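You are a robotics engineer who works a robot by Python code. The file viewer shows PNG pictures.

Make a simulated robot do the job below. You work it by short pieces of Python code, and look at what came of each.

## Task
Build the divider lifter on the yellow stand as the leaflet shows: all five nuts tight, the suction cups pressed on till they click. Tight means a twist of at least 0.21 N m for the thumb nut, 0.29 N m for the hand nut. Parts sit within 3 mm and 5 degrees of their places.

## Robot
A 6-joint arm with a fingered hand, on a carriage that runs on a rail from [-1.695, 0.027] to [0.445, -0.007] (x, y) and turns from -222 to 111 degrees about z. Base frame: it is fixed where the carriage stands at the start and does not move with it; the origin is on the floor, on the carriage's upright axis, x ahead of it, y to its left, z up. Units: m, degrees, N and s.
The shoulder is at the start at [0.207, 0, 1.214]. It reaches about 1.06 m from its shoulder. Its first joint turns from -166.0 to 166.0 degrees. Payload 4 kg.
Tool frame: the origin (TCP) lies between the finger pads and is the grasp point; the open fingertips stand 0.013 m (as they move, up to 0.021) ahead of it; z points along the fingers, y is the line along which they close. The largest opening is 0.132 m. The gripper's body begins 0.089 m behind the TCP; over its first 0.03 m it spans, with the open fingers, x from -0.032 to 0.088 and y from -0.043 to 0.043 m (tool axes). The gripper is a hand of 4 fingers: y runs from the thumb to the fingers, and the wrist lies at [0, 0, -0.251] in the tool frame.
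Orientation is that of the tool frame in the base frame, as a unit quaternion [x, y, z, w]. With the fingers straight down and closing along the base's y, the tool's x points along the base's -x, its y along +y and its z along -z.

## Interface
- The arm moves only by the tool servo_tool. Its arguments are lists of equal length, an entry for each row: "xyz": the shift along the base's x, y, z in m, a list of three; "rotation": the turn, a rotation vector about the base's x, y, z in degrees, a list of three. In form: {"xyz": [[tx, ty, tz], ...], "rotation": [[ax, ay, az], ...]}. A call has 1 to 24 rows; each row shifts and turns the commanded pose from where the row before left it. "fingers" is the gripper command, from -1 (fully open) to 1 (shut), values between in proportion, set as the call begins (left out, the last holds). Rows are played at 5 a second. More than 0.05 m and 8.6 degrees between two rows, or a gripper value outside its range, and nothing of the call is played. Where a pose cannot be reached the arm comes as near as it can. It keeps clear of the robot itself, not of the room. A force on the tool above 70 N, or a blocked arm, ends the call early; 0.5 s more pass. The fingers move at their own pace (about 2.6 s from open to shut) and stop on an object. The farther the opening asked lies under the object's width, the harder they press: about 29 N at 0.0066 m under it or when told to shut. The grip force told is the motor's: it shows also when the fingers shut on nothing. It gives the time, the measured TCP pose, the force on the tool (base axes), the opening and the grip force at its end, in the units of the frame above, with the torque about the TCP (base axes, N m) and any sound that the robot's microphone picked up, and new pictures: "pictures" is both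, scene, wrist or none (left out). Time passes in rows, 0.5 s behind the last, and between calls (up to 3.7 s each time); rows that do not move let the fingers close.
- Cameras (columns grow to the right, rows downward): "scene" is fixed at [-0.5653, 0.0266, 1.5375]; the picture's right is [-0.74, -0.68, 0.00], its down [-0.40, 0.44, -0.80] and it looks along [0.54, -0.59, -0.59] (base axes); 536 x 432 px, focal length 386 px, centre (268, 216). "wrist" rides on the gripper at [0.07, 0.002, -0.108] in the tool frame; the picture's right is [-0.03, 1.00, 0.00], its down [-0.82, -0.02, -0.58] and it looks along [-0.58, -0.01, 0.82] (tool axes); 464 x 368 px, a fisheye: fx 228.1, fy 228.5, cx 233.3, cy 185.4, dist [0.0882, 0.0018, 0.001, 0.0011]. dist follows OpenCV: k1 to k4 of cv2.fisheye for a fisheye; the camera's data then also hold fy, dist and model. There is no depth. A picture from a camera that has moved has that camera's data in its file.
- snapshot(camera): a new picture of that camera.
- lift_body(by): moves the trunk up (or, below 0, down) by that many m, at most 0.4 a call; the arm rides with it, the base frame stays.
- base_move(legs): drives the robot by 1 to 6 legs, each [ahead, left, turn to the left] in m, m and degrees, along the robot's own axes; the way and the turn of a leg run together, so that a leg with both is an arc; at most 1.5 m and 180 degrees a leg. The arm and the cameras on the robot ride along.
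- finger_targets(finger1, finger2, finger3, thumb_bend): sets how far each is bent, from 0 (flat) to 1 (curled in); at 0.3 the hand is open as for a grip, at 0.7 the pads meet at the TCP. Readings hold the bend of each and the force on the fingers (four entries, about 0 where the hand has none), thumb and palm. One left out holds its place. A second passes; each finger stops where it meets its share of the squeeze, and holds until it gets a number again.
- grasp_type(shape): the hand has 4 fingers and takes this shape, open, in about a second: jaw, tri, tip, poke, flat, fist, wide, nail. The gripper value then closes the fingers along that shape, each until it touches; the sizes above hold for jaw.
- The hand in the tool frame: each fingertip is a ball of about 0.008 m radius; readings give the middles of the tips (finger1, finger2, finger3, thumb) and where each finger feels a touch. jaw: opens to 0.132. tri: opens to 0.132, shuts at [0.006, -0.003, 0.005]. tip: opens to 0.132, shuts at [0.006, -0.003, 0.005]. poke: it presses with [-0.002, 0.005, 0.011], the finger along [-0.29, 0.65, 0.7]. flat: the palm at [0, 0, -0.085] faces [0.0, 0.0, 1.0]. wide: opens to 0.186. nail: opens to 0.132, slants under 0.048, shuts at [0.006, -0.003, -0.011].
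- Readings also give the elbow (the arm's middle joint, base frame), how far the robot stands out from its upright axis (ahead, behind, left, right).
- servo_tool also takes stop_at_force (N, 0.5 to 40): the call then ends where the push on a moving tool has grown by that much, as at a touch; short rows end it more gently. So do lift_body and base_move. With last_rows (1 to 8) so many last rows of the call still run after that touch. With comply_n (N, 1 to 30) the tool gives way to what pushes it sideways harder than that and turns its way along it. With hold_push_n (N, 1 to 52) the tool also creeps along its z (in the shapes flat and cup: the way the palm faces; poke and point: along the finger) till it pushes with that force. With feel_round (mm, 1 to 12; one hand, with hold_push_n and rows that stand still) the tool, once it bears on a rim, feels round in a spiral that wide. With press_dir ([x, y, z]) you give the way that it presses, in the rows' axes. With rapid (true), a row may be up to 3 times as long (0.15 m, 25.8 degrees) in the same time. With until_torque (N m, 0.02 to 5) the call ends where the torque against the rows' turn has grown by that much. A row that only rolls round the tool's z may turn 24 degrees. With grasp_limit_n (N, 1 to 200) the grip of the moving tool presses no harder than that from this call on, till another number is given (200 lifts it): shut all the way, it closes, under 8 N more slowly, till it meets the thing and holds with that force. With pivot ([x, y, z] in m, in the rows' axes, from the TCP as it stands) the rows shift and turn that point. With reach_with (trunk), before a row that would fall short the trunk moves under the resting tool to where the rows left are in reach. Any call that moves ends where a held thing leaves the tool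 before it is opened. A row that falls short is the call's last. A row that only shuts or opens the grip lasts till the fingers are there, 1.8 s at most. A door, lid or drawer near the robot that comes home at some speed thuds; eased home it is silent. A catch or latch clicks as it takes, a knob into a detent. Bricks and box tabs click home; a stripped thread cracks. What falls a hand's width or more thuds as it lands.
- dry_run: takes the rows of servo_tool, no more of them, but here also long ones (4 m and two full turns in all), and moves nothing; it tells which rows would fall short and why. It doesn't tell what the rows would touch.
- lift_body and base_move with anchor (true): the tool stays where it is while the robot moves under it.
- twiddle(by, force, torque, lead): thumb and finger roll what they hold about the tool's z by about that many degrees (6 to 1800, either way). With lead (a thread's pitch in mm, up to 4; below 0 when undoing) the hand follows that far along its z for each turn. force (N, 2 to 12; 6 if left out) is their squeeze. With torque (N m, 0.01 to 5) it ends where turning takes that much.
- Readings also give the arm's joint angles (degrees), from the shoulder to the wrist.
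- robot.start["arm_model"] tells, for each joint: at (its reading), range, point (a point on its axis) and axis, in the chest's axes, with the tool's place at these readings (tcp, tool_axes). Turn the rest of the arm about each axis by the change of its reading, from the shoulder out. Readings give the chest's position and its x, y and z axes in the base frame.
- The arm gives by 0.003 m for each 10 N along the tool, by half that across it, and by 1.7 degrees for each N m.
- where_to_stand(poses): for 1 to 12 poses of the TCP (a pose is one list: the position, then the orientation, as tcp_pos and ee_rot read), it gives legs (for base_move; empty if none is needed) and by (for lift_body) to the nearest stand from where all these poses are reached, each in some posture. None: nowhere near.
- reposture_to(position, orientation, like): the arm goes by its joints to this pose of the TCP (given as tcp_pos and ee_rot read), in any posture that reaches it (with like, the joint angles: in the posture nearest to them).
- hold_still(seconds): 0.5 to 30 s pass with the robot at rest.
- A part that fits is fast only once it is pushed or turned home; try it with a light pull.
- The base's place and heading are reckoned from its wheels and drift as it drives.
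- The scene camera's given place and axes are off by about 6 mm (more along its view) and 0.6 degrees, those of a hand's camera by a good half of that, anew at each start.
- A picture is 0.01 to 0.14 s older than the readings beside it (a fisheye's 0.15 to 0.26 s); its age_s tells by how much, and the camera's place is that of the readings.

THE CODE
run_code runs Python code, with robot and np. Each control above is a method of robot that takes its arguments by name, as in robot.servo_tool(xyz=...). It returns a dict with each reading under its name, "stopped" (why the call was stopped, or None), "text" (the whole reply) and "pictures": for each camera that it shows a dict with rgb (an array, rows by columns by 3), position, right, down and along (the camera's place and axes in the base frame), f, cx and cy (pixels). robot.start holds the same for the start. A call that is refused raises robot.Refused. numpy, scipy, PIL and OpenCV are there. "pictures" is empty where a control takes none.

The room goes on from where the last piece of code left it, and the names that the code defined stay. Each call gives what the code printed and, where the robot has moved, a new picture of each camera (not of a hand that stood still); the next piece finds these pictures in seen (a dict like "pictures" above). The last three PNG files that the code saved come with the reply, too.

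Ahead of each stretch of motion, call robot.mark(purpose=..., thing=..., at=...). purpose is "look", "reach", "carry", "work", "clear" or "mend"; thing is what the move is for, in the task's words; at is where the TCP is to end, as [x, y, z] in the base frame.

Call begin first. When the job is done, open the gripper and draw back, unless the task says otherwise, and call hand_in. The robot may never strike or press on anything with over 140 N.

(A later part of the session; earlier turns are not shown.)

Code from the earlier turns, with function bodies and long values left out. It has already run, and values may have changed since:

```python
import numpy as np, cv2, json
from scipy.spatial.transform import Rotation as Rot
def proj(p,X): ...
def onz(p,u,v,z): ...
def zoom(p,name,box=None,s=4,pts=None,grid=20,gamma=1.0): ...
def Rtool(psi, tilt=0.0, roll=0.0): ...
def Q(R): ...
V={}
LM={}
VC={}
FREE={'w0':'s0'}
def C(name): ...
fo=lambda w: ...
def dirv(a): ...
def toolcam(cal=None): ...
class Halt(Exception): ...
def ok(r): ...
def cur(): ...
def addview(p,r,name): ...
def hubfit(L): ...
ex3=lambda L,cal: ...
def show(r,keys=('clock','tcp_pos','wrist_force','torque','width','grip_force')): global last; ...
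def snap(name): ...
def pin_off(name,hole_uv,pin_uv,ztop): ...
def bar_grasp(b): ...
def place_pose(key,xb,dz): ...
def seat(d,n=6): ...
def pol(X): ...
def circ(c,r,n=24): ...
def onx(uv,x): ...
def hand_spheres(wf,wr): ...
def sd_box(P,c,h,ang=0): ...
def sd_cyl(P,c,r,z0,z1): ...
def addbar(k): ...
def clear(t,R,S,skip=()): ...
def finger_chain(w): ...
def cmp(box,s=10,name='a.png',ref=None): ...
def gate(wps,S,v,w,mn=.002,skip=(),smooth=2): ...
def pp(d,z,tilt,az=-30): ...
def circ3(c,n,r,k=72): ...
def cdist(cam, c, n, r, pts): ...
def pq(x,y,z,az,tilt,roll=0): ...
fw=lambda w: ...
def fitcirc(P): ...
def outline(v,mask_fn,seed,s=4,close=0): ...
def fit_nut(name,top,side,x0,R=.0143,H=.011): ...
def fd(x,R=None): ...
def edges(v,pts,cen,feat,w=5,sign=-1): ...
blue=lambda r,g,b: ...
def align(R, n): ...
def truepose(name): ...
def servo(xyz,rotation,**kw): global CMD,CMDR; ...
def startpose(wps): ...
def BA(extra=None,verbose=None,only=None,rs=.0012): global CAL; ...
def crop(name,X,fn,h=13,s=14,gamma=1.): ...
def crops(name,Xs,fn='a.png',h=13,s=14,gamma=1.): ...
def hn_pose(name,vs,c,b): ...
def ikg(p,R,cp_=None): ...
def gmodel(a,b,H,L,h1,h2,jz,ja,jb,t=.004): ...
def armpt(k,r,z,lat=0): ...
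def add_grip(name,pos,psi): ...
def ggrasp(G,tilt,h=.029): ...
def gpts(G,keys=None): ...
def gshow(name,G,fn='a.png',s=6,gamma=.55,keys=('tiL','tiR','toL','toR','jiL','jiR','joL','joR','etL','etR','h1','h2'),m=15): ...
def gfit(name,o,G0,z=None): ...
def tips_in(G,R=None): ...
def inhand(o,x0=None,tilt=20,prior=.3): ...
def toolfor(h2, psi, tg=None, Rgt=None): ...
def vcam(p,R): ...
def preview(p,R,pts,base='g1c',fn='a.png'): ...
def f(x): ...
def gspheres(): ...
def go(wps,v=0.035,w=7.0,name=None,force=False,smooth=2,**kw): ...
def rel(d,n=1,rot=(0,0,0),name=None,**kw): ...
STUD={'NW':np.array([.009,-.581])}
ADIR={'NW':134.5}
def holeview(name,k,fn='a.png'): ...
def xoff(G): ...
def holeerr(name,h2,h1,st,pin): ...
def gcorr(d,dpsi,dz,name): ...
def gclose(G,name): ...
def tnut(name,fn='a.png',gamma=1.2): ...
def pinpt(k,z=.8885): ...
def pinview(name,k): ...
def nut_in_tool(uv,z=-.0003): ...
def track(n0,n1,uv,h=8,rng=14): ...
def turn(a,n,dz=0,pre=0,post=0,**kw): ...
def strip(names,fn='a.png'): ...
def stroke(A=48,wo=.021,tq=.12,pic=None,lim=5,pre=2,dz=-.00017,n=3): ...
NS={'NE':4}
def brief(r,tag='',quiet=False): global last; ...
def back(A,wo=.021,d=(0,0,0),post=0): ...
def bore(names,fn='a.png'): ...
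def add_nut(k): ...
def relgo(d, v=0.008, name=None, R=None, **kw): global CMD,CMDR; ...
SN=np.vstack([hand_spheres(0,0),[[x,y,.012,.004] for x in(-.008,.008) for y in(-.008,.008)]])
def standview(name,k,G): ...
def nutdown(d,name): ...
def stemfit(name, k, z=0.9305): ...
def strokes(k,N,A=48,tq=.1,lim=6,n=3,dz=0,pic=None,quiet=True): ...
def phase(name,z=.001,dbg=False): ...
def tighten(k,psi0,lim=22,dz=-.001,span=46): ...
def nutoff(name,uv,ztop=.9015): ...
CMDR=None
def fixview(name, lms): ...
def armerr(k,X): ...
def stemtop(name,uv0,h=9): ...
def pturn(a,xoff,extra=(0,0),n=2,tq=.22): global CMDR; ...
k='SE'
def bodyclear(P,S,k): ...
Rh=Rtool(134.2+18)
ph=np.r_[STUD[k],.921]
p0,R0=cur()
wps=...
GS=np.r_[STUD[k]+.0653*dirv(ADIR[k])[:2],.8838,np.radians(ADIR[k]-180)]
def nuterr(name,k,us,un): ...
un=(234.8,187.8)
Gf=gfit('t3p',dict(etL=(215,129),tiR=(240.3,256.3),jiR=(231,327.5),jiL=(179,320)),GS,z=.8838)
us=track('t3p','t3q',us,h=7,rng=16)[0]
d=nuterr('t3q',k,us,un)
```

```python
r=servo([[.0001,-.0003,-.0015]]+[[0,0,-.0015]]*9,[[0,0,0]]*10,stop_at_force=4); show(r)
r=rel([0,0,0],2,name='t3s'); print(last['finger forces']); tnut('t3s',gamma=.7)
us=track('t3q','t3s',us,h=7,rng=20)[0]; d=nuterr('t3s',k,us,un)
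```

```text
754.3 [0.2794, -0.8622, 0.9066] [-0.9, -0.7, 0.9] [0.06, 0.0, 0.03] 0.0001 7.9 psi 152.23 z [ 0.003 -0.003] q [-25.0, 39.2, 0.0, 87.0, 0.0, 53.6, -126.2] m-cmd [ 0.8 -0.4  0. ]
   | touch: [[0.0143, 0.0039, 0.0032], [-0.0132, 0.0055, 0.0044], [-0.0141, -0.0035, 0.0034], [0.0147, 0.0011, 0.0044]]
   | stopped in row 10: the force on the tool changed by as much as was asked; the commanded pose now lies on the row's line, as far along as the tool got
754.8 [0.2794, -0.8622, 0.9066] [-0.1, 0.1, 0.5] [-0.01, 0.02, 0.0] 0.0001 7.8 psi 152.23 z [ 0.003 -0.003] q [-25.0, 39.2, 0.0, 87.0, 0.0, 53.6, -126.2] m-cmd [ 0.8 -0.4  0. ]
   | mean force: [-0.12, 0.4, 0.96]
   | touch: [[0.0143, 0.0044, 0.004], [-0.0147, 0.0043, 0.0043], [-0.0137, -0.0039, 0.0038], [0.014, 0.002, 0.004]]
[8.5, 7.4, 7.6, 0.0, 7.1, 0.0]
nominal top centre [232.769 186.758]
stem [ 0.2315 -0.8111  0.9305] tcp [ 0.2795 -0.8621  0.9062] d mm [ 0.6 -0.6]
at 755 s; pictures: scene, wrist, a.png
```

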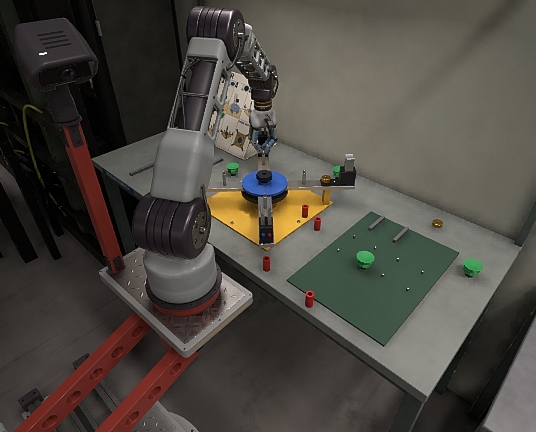

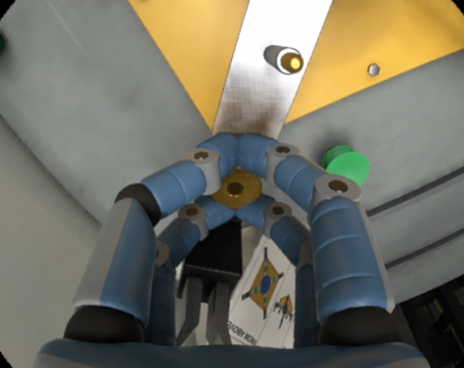

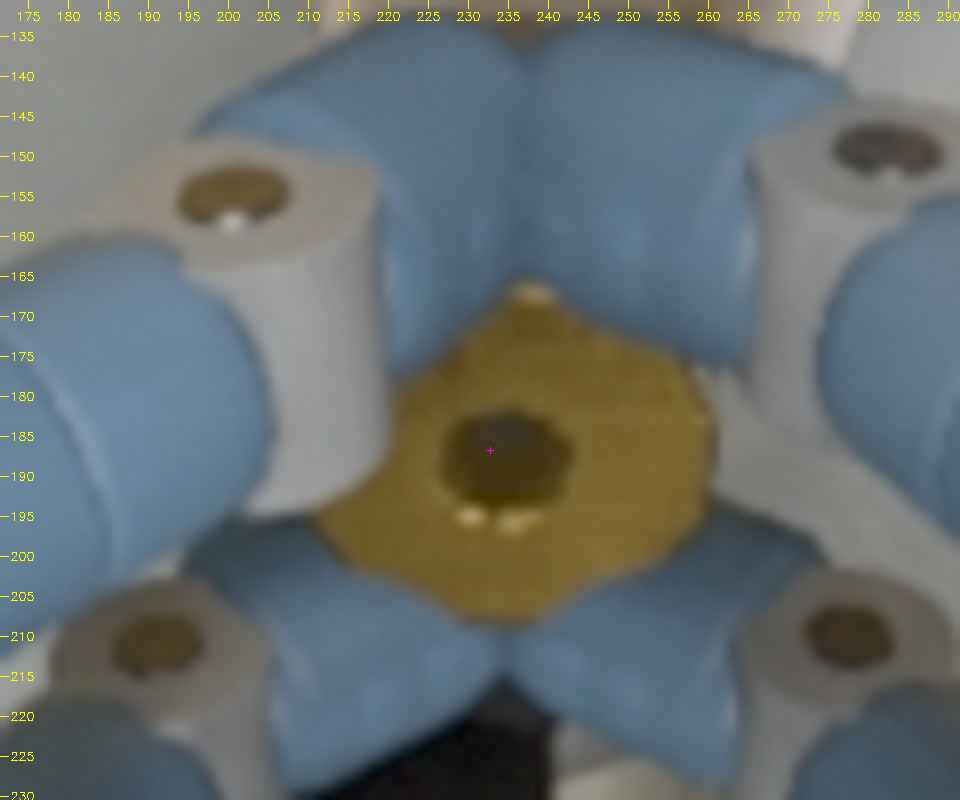

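```python
robot.mark(purpose='work',thing='thumb nut',at=np.array(last['tcp_pos']).tolist())
NS[k]=1
tp,Rt=truepose('t3s'); p,R=cur(); NUTC=p+Rt@[0,.0011,0]
r=brief(servo([[0,0,0]]*3,[[0,0,-14]]*3,until_torque=.12),'first')
assert not r['stopped']
r=brief(turn(0,1,fingers=fo(.041),grasp_limit_n=200),'open')
def ppose(c,psi,z,xoff=-.018):
    R=Rtool(psi); return np.r_[(np.array(c)-xoff*R[:,0])[:2],z],R
wps=[ppose(NUTC,130,.9055,-.015),ppose(NUTC,150,.9055),ppose(NUTC,167,.9055)]
gate(wps,hand_spheres(.041,.041),.012,8.3,mn=.003,skip=('studSE','barSE','gSEb'))
r=ok(go(wps,v=.012,w=8.3,name='t3_0',smooth=1))
def pview(names,fn='a.png'):
    a=np.hstack([V[n]['rgb'][170:245,190:278] for n in names]); zoom(a,fn,None,6,grid=0,gamma=.75)
q=proj(toolcam(),[-.018,0,-.002]); print(q)
zoom(V['t3_0'],'a.png',(150,130,320,270),6,pts=q,grid=5,gamma=.8)
```

```text
first 755.8 p [0.279, -0.8613, 0.9069] psi 110.2 F [-1.7, 2.7, 1.5] T [0.0, -0.01, -0.02] w 0.0001 7.8 [9.5, 6.3, 7.4, 0.0, 7.9] []
open 757.3 p [0.279, -0.8613, 0.9068] psi 110.2 F [-0.7, 0.1, -0.5] T [-0.03, 0.01, -0.03] w 0.0414 0.0 [0.0, 0.0, 0.1, 0.0, 0.0] []
clearance 0.007 stemSE row 8 of 9
759.6 [0.2645, -0.8581, 0.9045] [-0.3, -0.4, -0.1] [0.02, 0.03, 0.0] 0.0408 0.0 psi 167.03 z [-0.004  0.002] q [-24.0, 38.4, 0.0, 88.9, -0.1, 52.8, -142.1] m-cmd [ 2.3 -0.7 -0.9]
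   | mean force: [-0.04, -0.07, -0.52]
   err mm [ 2.1 -0.9 -1. ]
[233.5324 212.2863]
at 760 s; pictures: scene, wrist, a.png
```

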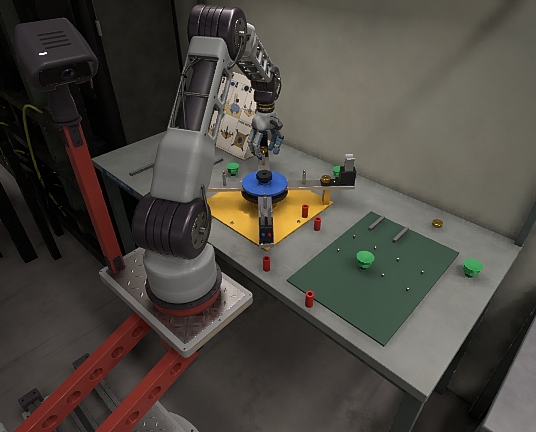

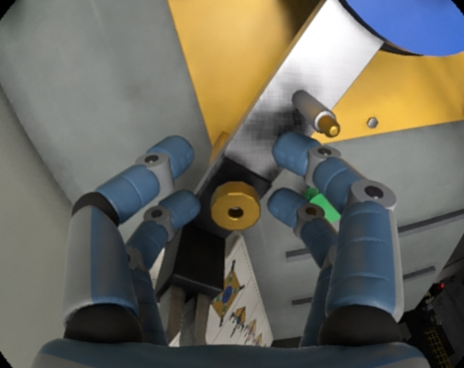

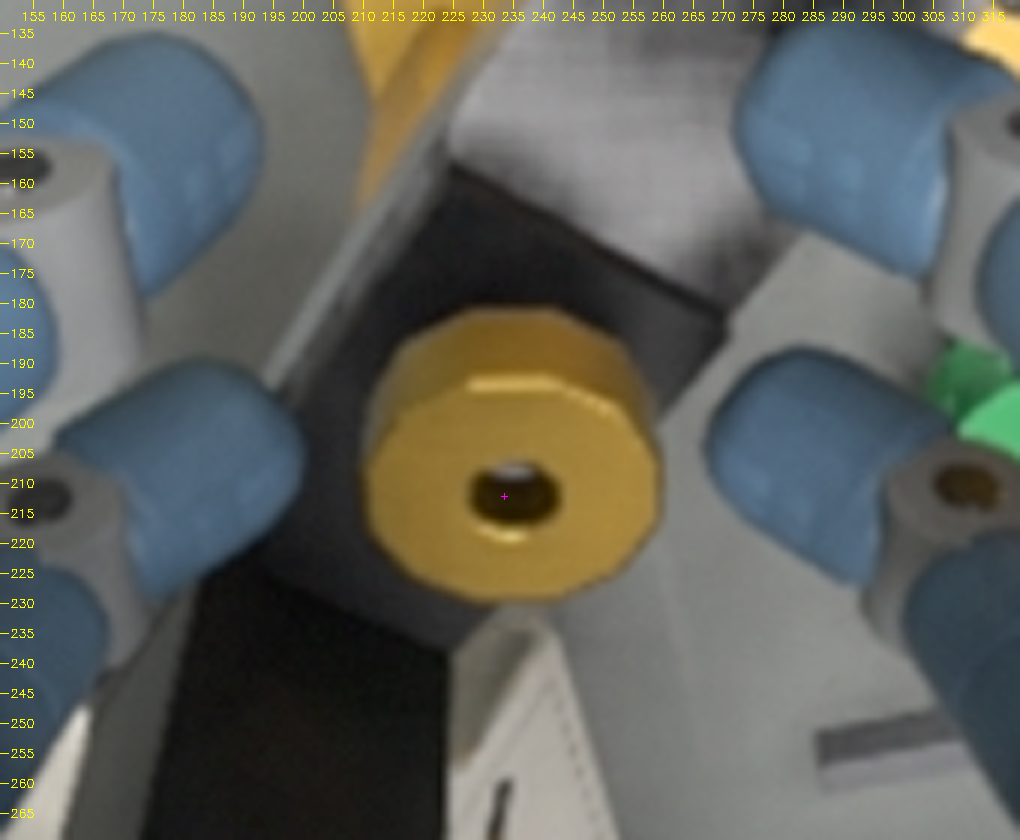

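```python
def arcrows(angles,xoff=-.018,d=(0,0,0)):
    R=(CMDR if CMDR is not None else Rot.from_quat(last['ee_rot'])).as_matrix(); arm=-xoff*R[:,0]*[1,1,0]; xyz=[]; tot=np.sum(np.abs(angles))
    for a in angles:
        n=Rot.from_euler('z',a,degrees=True).apply(arm); xyz.append((n-arm+np.array(d)*abs(a)/tot).tolist()); arm=n
    return xyz,[[0,0,float(a)] for a in angles]
def Tnut(r,xoff=-.018):
    R=Rot.from_quat(r['ee_rot']).as_matrix(); return r['torque'][2]+np.cross(-xoff*R[:,0],r['wrist_force'])[2]
ph0=None
xyz,rot=arcrows([0]+[-16.5]*4,d=(0,0,-.0002))
try:
    r=servo(xyz,rot,fingers=fo(.0265),until_torque=.14); FAST=True
except robot.Refused as e:
    print('refused',e); FAST=False
    xyz,rot=arcrows([0]+[-8.25]*8,d=(0,0,-.0002)); r=servo(xyz,rot,fingers=fo(.0265),until_torque=.14)
brief(r,'Tnut %.2f'%Tnut(r)); print(r['fingertips']); r=brief(turn(0,1),'still'); snap('t3_1'); pview(['t3_0','t3_1'])
```

```text
refused row 2 steps farther than a row can; nothing moved
Tnut -0.02 762.3 p [0.2771, -0.8435, 0.9045] psi 101.0 F [0.1, -0.4, 0.0] T [0.01, -0.01, -0.02] w 0.0265 0.1 [0.0, 0.5, 0.7, 0.1, 0.0] []
[[0.0186, 0.0216, 0.0045], [-0.0179, 0.0227, 0.005], [-0.0181, -0.0222, 0.0054], [0.0174, -0.0207, 0.0049]]
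still 763.0 p [0.2768, -0.8435, 0.9046] psi 101.0 F [0.7, 0.3, 0.2] T [0.0, 0.01, -0.02] w 0.0263 0.0 [0.0, 0.6, 1.3, 0.1, 0.1] []
at 763 s; pictures: scene, wrist, a.png
```

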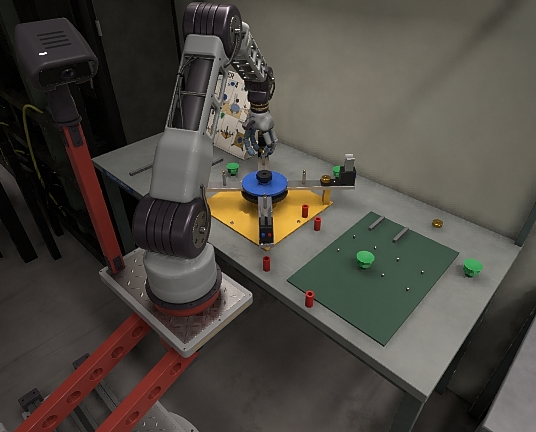

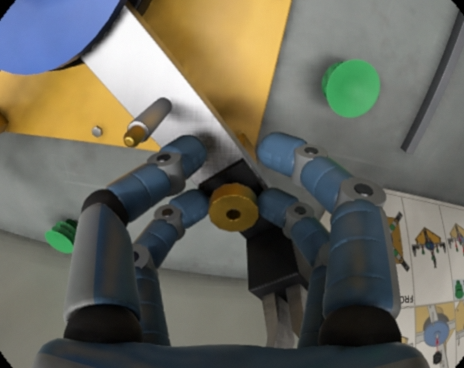

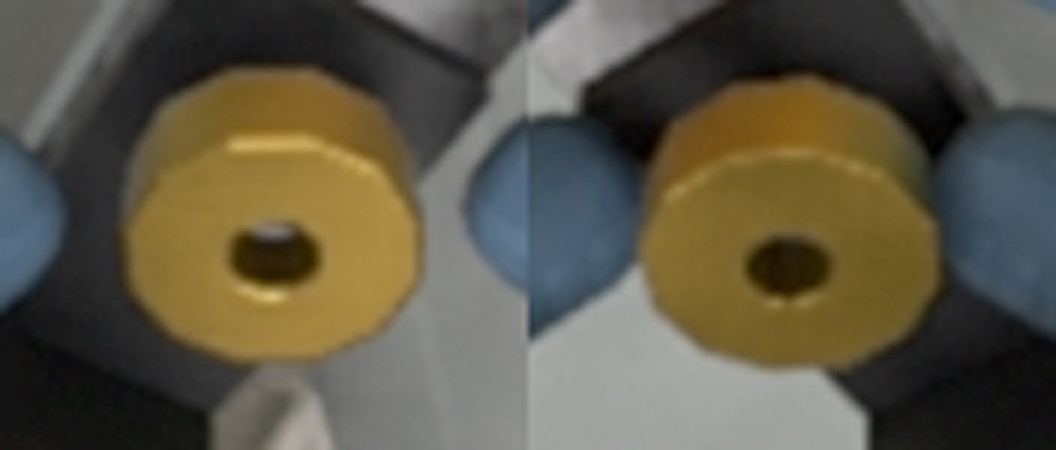

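```python
def pback(A,wo=.037,d=(0,0,0),post=0,xoff=-.018):
    n=int(np.ceil((A-1)/8.5)); xyz,rot=arcrows([1.]+[(A-1)/n]*n+[0]*post,xoff,d)
    return brief(servo(xyz,rot,fingers=fo(wo)),'back',quiet=True)
def pstroke(A,wc=.0235,tq=.14,d=(0,0,0),xoff=-.018):
    n=int(np.ceil(A/8.5)); xyz,rot=arcrows([0]+[-A/n]*n,xoff,d)
    return servo(xyz,rot,fingers=fo(wc),until_torque=tq)
r=pback(66,post=2); brief(r,'back'); snap('t3_2')
r=pstroke(66,d=(0,0,-.0002)); brief(r,'Tnut %.2f'%Tnut(r)); print(r['fingertips']); snap('t3_3')
r=pback(66,post=2); brief(r,'back'); snap('t3_4')
pview(['t3_2','t3_3','t3_4'])
```

```text
back 765.3 p [0.2628, -0.8595, 0.9058] psi 167.0 F [0.6, 0.1, -0.5] T [-0.03, 0.03, 0.0] w 0.0373 0.0 [0.0, 0.0, 0.0, 0.1, 0.0] []
Tnut 0.08 768.0 p [0.2769, -0.844, 0.9055] psi 101.3 F [-0.6, -1.6, -0.1] T [-0.02, 0.03, 0.06] w 0.0248 0.0 [0.1, 1.7, 2.1, 0.1, 0.0] []
[[0.0173, 0.0187, 0.0052], [-0.0187, 0.0191, 0.0051], [-0.0176, -0.0212, 0.0056], [0.0177, -0.0196, 0.0056]]
back 770.4 p [0.2636, -0.8586, 0.9042] psi 167.1 F [0.1, 0.1, -0.4] T [0.0, 0.03, -0.03] w 0.0391 0.0 [0.1, 0.0, 0.1, 0.1, 0.1] []
at 770 s; pictures: scene, wrist, a.png
```

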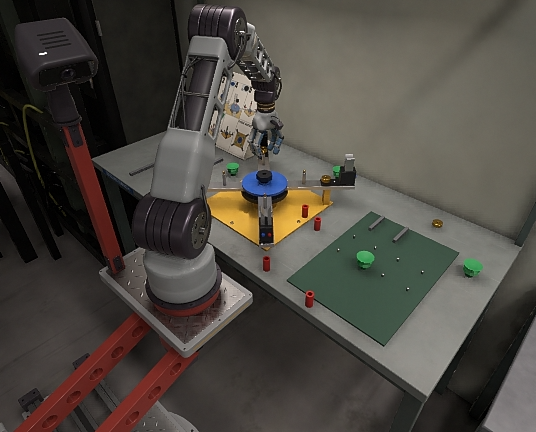

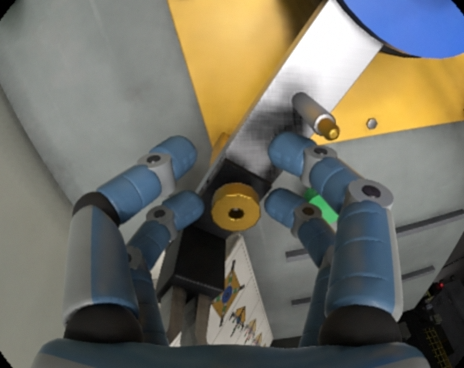

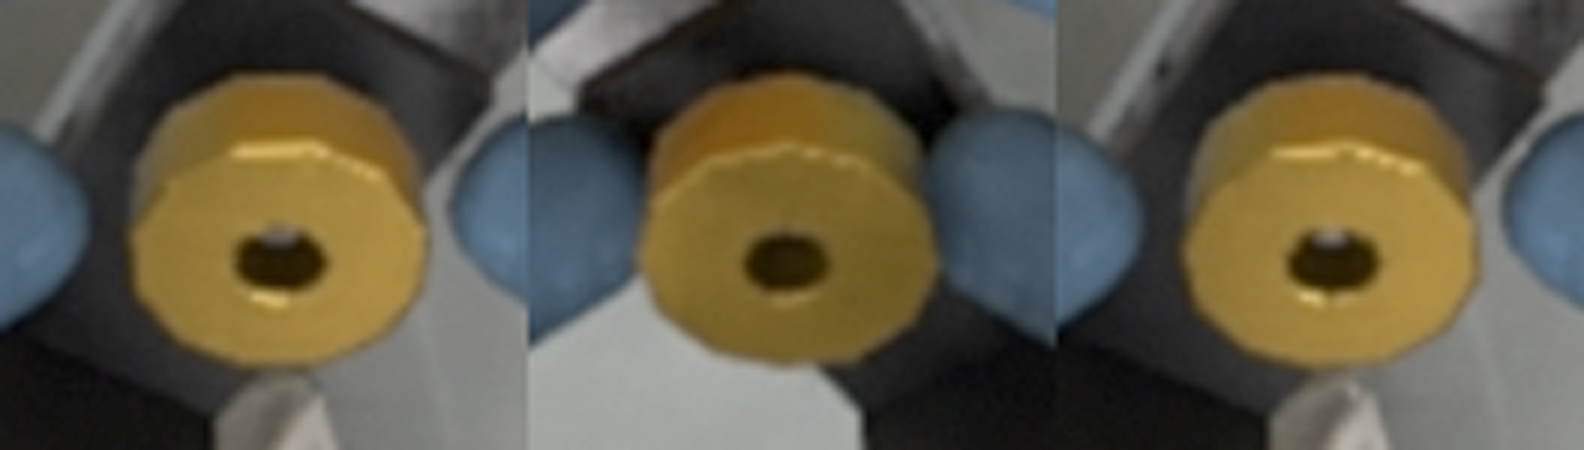

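```python
def pstroke(A,wc=.016,lim=10,tq=.14,d=(0,0,0),xoff=-.018):
    n=int(np.ceil(A/8.5)); xyz,rot=arcrows([0]+[-A/n]*n,xoff,d)
    return servo(xyz,rot,fingers=fo(wc),grasp_limit_n=lim,until_torque=tq)
r=pstroke(66,d=(0,0,-.0002)); brief(r,'Tnut %.2f'%Tnut(r)); print(r['fingertips']); snap('t3_5')
r=pback(66,post=2); brief(r,'back'); snap('t3_6')
pview(['t3_4','t3_5','t3_6'])
```

```text
Tnut 0.00 773.7 p [0.2775, -0.8442, 0.9044] psi 101.2 F [-0.8, -2.3, -0.6] T [-0.02, 0.02, -0.02] w 0.0198 9.9 [0.0, 7.6, 8.8, 0.0, 0.1] []
[[0.0171, 0.0043, 0.0001], [-0.0176, 0.0197, 0.0044], [-0.0186, -0.0205, 0.004], [0.0174, -0.0101, 0.0017]]
back 776.0 p [0.2638, -0.8565, 0.9054] psi 167.1 F [-0.8, -0.6, -0.5] T [0.0, 0.0, 0.0] w 0.0382 0.1 [0.0, 0.1, 0.0, 0.1, 0.1] []
at 776 s; pictures: scene, wrist, a.png
```

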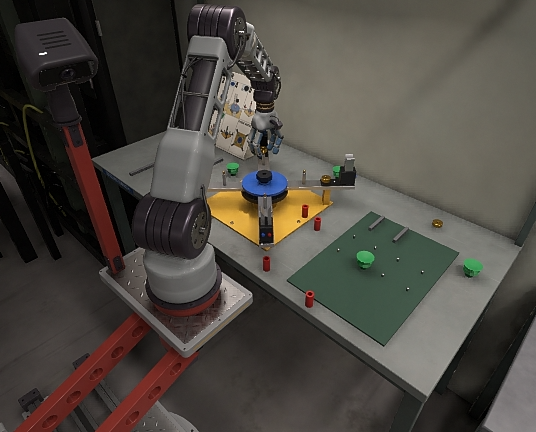

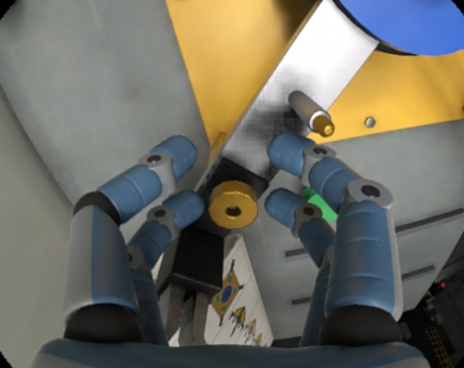

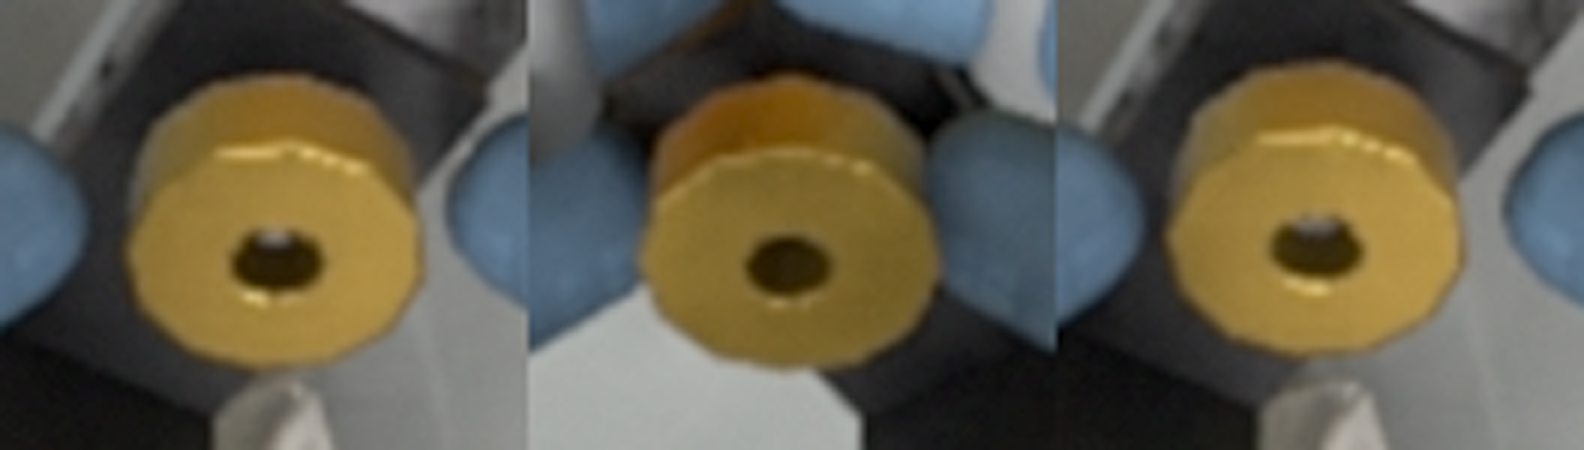

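```python
NS[k]=3
def pstrokes(k,N,A=66,dz=0,pic=None,xoff=-.018,tq=.14):
    log=[]
    for i in range(N):
        r=brief(pstroke(A,d=(0,0,dz),tq=tq,xoff=xoff),'turn',quiet=True); NS[k]+=1; T=Tnut(r,xoff)
        log.append('%d:%.2f/%.0f/%.0f'%(NS[k],T,np.linalg.norm(r['wrist_force']),sorted(r['finger forces'][:5])[-2]))
        if r['stopped'] or np.linalg.norm(r['wrist_force'])>10 or T>.13 or sorted(r['finger forces'][:5])[-2]<2: break
        r=pback(A,post=2 if i==N-1 else 0,xoff=xoff)
        if r['stopped'] or np.linalg.norm(r['wrist_force'])>4: raise Halt('touch on the way back')
    print(' '.join(log)); brief(r,'end')
    if pic: snap(pic)
    return r
r=pstrokes(k,12,dz=-.00006,pic='t3_15'); pview(['t3_0','t3_6','t3_15'])
```

```text
4:0.07/5/8 5:0.06/3/8 6:0.03/4/9 7:0.00/3/8 8:0.01/2/8 9:0.02/2/8 10:0.04/4/7 11:0.00/2/8 12:0.02/1/8 13:0.05/4/7 14:0.05/5/7 15:0.04/3/8
end 850.5 p [0.2613, -0.8561, 0.9049] psi 166.3 F [0.0, 0.5, 0.0] T [0.01, 0.03, 0.0] w 0.0363 0.0 [0.1, 0.0, 0.0, 0.0, 0.0] []
at 851 s; pictures: scene, wrist, a.png
```

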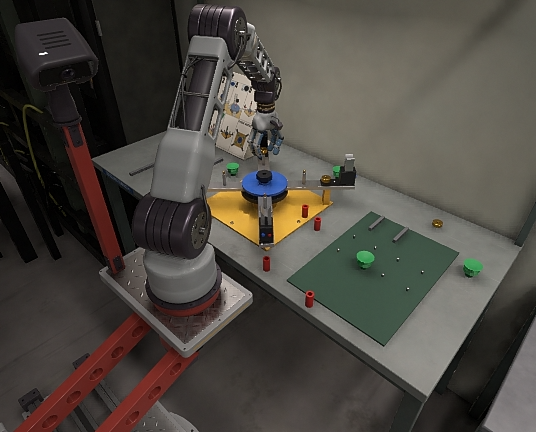

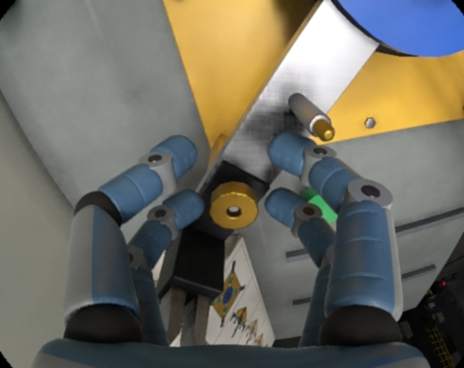

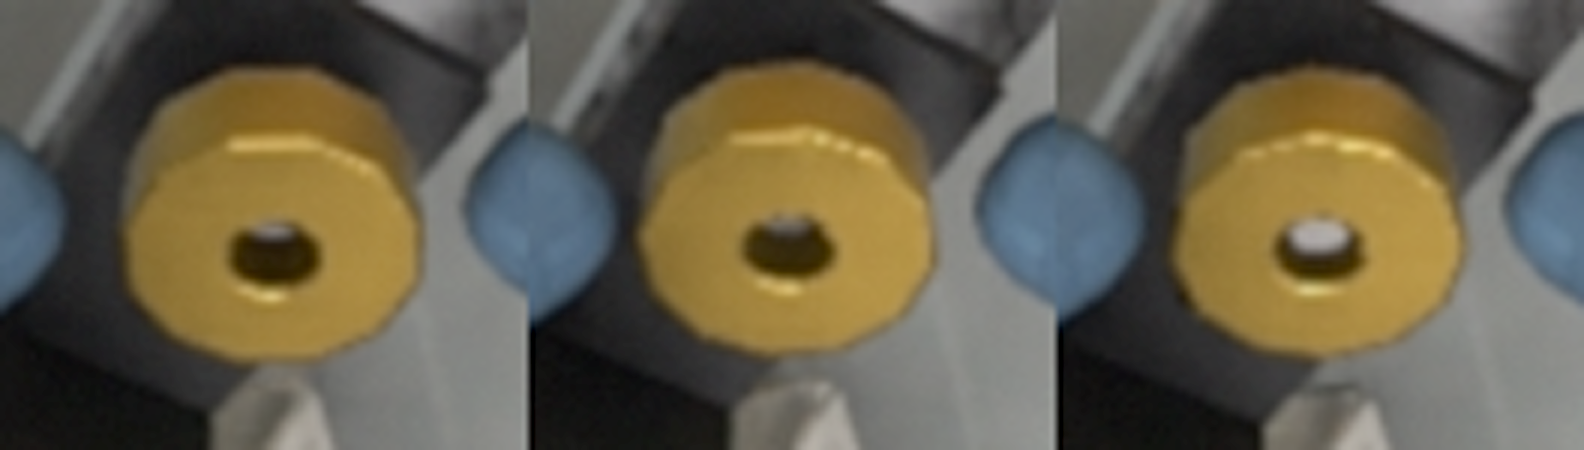

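```python
r=pstrokes(k,15,dz=-.0001,pic='t3_30'); pview(['t3_6','t3_15','t3_30'])
```

```text
turn 906.9 p [0.2742, -0.8437, 0.9041] psi 111.8 F [-0.7, -1.4, -0.8] T [0.02, 0.01, 0.08] w 0.0188 9.9 [0.0, 8.7, 10.0, 0.1, 0.0] ['stopped in row 9: the torque grew by the amount asked; the commanded pose is now the measured one']
16:0.02/3/8 17:0.06/5/8 18:0.03/3/9 19:0.05/3/8 20:0.01/3/8 21:-0.02/5/8 22:0.04/2/8 23:0.04/7/9 24:0.02/3/9 25:0.10/2/9
end 906.9 p [0.2742, -0.8437, 0.9041] psi 111.8 F [-0.7, -1.4, -0.8] T [0.02, 0.01, 0.08] w 0.0188 9.9 [0.0, 8.7, 10.0, 0.1, 0.0] ['stopped in row 9: the torque grew by the amount asked; the commanded pose is now the measured one']
at 907 s; pictures: scene, wrist, a.png
```

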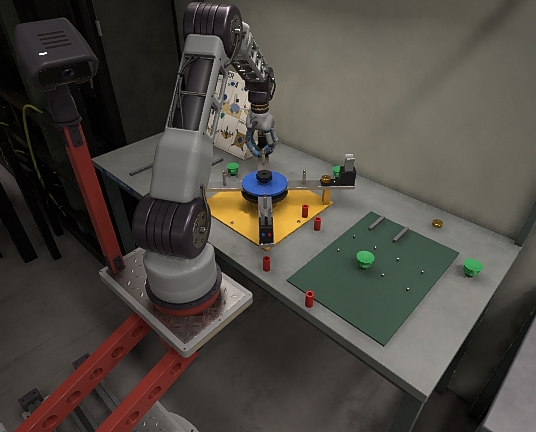

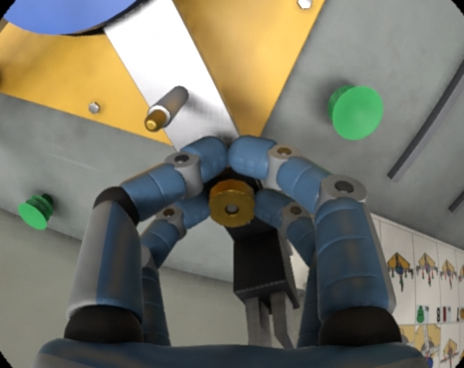

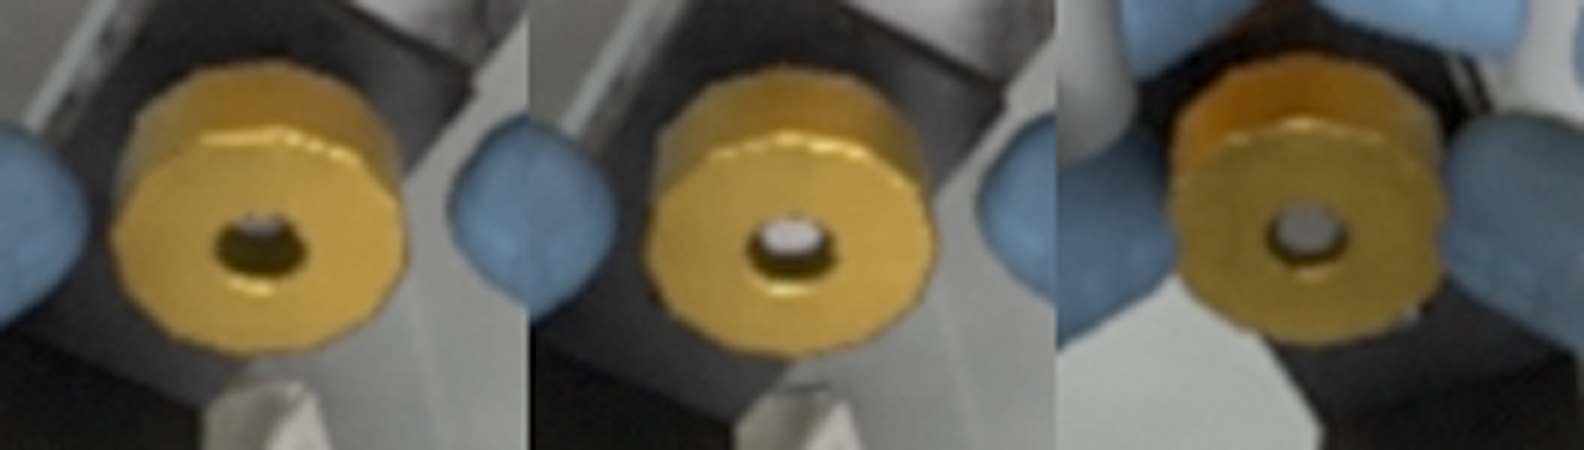

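```python
r=brief(turn(0,1,fingers=1,grasp_limit_n=200),'pinch')
for i in range(4):
    r,T=pturn(-3,-.018)
    if T>.31 or r['stopped'] or np.linalg.norm(r['wrist_force'])>12: break
r,T=pturn(0,-.018,n=2); snap('t3_t'); print(r['fingertips']); pview(['t3_30','t3_t'])
```

```text
pinch 912.0 p [0.2742, -0.8438, 0.9037] psi 112.0 F [-0.9, -1.2, -1.6] T [0.04, 0.01, 0.18] w 0.0185 29.1 [0.1, 24.9, 26.1, 0.0, 0.1] []
Tnut 0.24 912.7 p [0.2765, -0.8431, 0.9039] psi 109.2 F [-1.7, -0.6, -0.3] T [-0.04, 0.02, 0.21] w 0.0185 29.0 [0.0, 25.3, 27.3, 0.0, 0.1] []
Tnut 0.29 913.3 p [0.2773, -0.843, 0.904] psi 106.4 F [-1.7, -0.8, -0.8] T [-0.05, 0.03, 0.26] w 0.0185 28.7 [0.1, 25.6, 27.7, 0.0, 0.0] []
Tnut 0.27 913.9 p [0.2772, -0.8426, 0.9039] psi 103.3 F [-0.3, -2.5, -2.2] T [0.01, 0.05, 0.25] w 0.0185 28.6 [0.0, 25.8, 27.6, 0.1, 0.1] []
Tnut 0.32 914.5 p [0.2791, -0.8428, 0.9029] psi 100.4 F [-2.3, -0.2, -2.6] T [0.03, 0.05, 0.28] w 0.0185 28.8 [0.0, 26.8, 27.4, 0.1, 0.0] []
Tnut 0.26 914.9 p [0.279, -0.843, 0.903] psi 100.4 F [0.2, 1.8, -2.9] T [0.07, 0.01, 0.27] w 0.0185 29.3 [0.1, 26.9, 27.2, 0.0, 0.0] []
[[0.0182, 0.0029, -0.0012], [-0.0177, 0.0169, 0.0036], [-0.0176, -0.0195, 0.0058], [0.0181, -0.0065, 0.0012]]
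at 915 s; pictures: scene, wrist, a.png
```

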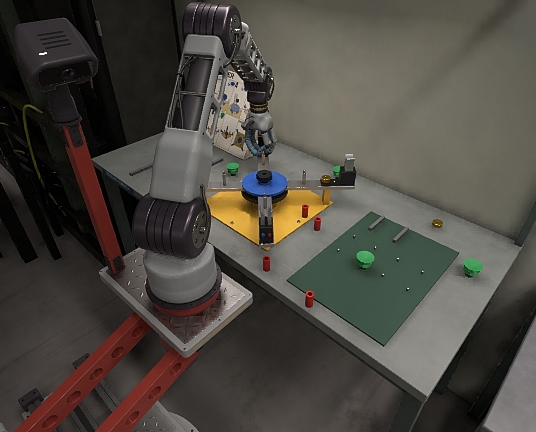

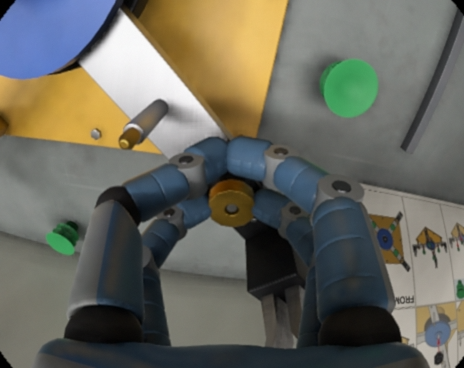

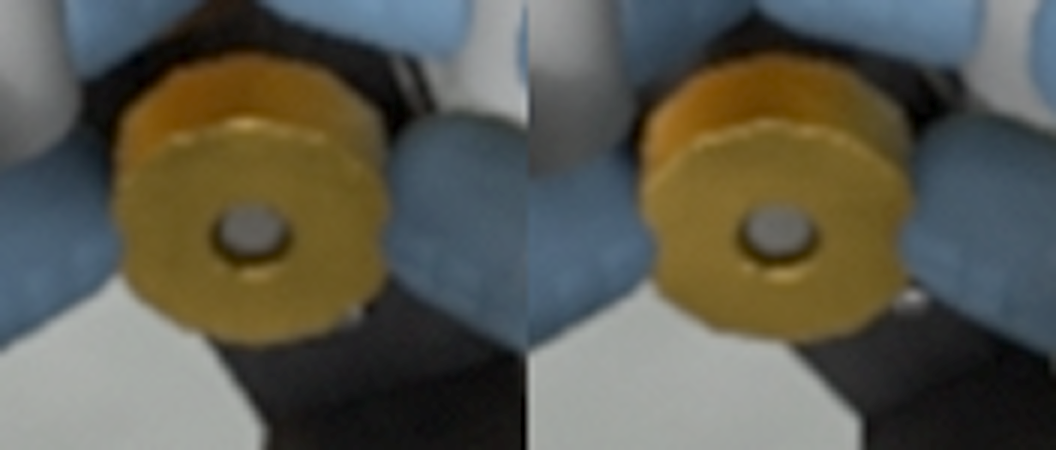

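```python
crops('t3_t',[LM['scrS']],fn='b.png',h=14,s=14); crops('t3_30',[LM['scrS'],LM['scrE']+[0,-.0,0]],fn='c.png',h=10,s=14)
zoom(V['t3_t'],'a.png',(80,80,280,240),6,grid=5,gamma=.8)
```

```text
[[95.6, 133.0]]
[[94.5, 106.6], [305.3, 1.1]]
at 915 s; pictures: b.png, c.png, a.png
```

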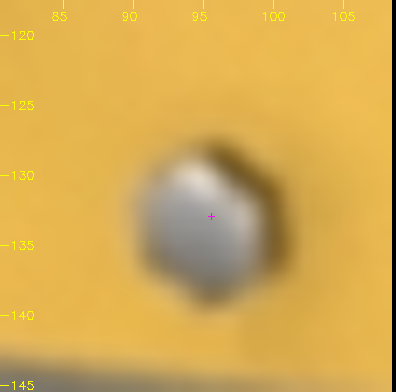

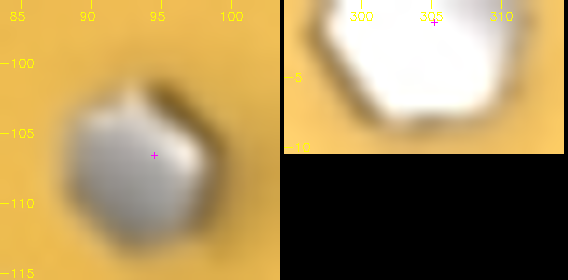

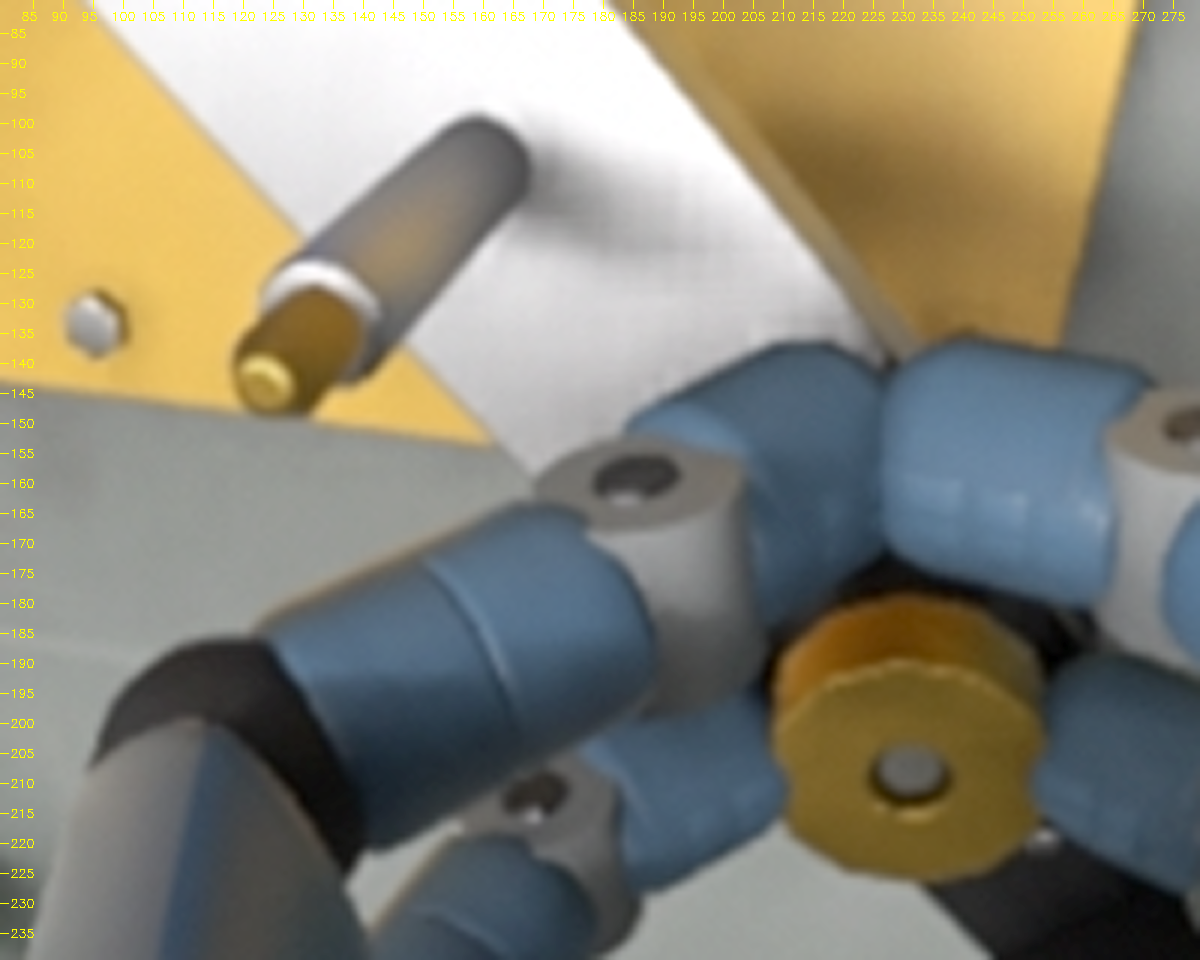

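```python
fixview('t3_t',dict(scrS=(95,133.8))); c=C('t3_t')
Xn=onz(c,231,209,.9018); Xs=onz(c,123.7,142.7,.9305); armerr(k,Xn); armerr(k,Xs); armerr(k,onz(c,160,106.5,.8825)); print(Xn,Xs,np.degrees(np.arctan2(*(Xn-Xs)[1::-1])))
c=C('t1_done'); armerr('NE',onz(c,232.2,185.2,.9018))
zoom(V['t1_done'],'a.png',None,3,pts=[proj(c,LM[l]) for l in('scrN','scrE')]+[proj(c,armpt('NE',.1243,z)) for z in(.8825,.9305)],grid=20,gamma=.8)
```

```text
fix mm [ 0.2  0.4 -0.3] deg [ 0.07 -0.06 -0.01] {'scrS': [95.0, 133.8]}
SE r 0.1950 angle off 0.40 deg = 1.4 mm
SE r 0.1243 angle off 0.70 deg = 1.5 mm
SE r 0.1245 angle off 1.10 deg = 2.4 mm
[ 0.2812 -0.8607  0.9018] [ 0.232  -0.8099  0.9305] -45.910105479810774
NE r 0.1940 angle off -0.37 deg = -1.3 mm
at 915 s; pictures: a.png
```

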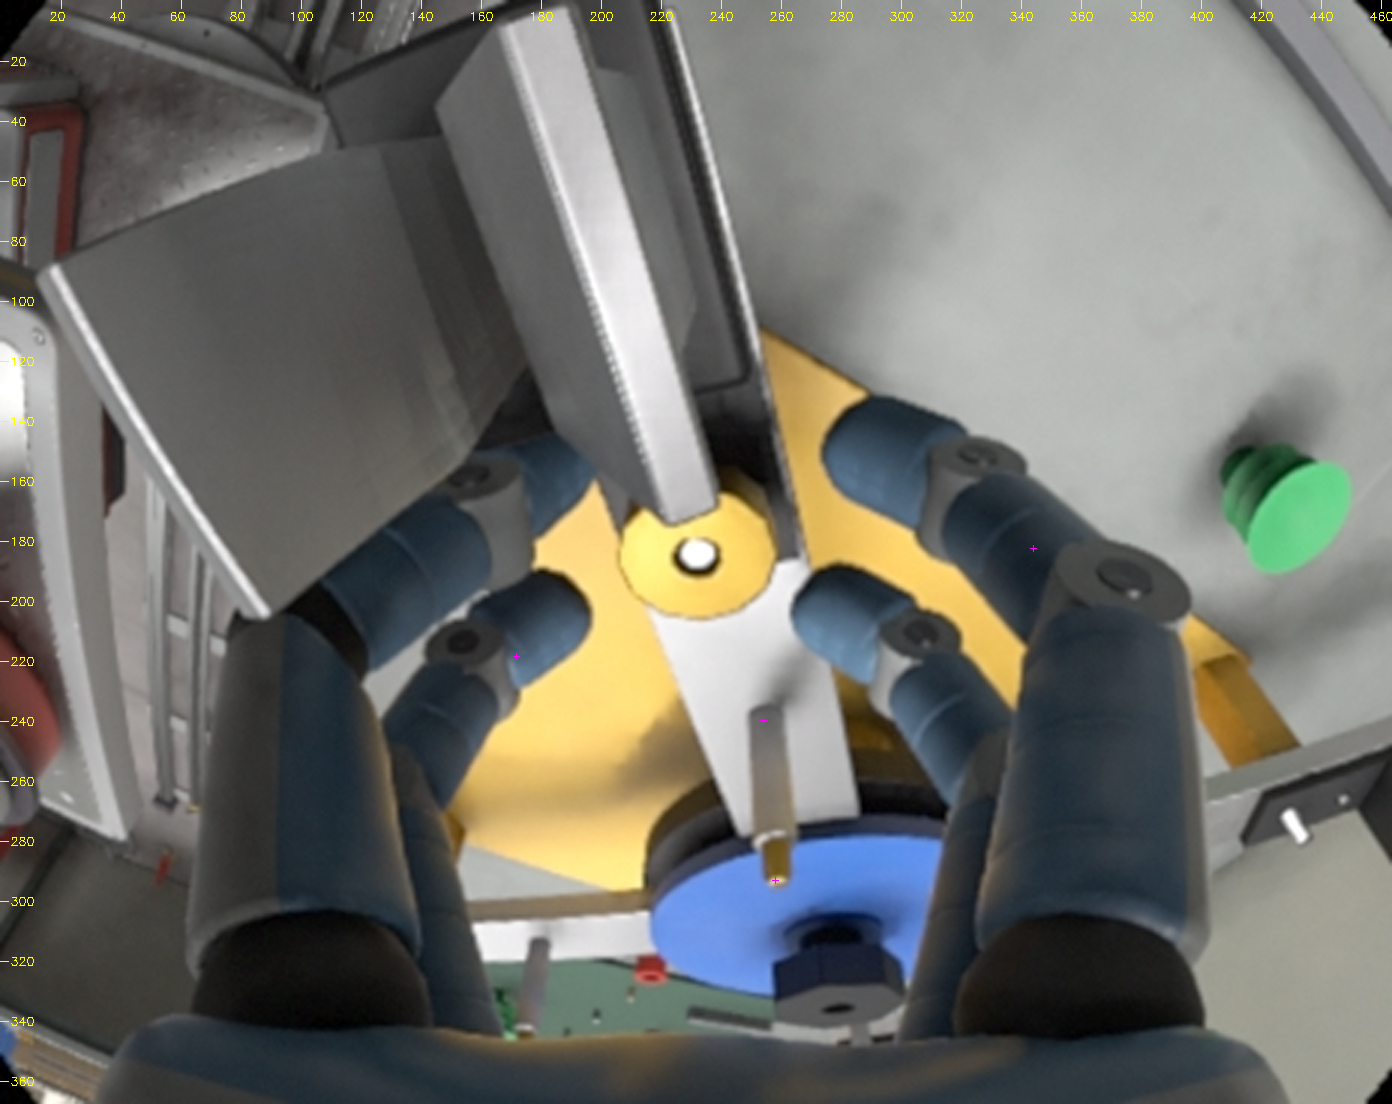

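```python
add_nut('SE')
SL3=np.array([-.067,-.51,.8375]); SL4=np.array([-.2187,-.4911,.8375])
V['S3']=addview(robot.snapshot(camera='scene')['pictures']['scene'],last,'S3'); VC['S3']=VC['S'].copy(); FREE['S3']=FREE['S']
crops('S3',[SL3,SL4,np.array([.005,-.7547,.8455]),np.array([-.057,-.738,.8375])],fn='a.png',h=16,s=10)
crops('g1p',[SL3,SL4],fn='b.png',h=22,s=10,gamma=.8)
for n in V:
    if V[n].get('model')=='fisheye' and n[0] in 'gmt':
        p=C(n); q=proj(p,SL3); d=SL3-p['position']
        if 15<q[0]<450 and 10<q[1]<335 and d@p['along']>0 and np.linalg.norm(d)<.45: print(n,np.round(q),round(np.linalg.norm(d),3),end=' | ')
crops('g2h',[SL3],fn='c.png',h=22,s=10,gamma=.8)
```

```text
[[267.8, 259.3], [309.4, 293.3], [304.4, 205.7], [317.1, 218.5]]
[[237.8, 125.2], [306.4, 191.2]]
m0 [137. 212.] 0.376 | m1 [ 83. 122.] 0.331 | g1h [333. 147.] 0.243 | g1g [358. 224.] 0.201 | g1c [359. 225.] 0.201 | g1m [229. 119.] 0.234 | g1m2 [229. 119.] 0.234 | g1m3 [229. 119.] 0.234 | g1p [238. 125.] 0.221 | g1s [237. 139.] 0.208 | g2h [140. 232.] 0.306 | g2g [119. 289.] 0.262 | g2c [118. 290.] 0.26 | [[140.3, 232.2]]
at 917 s; pictures: a.png, b.png, c.png
```

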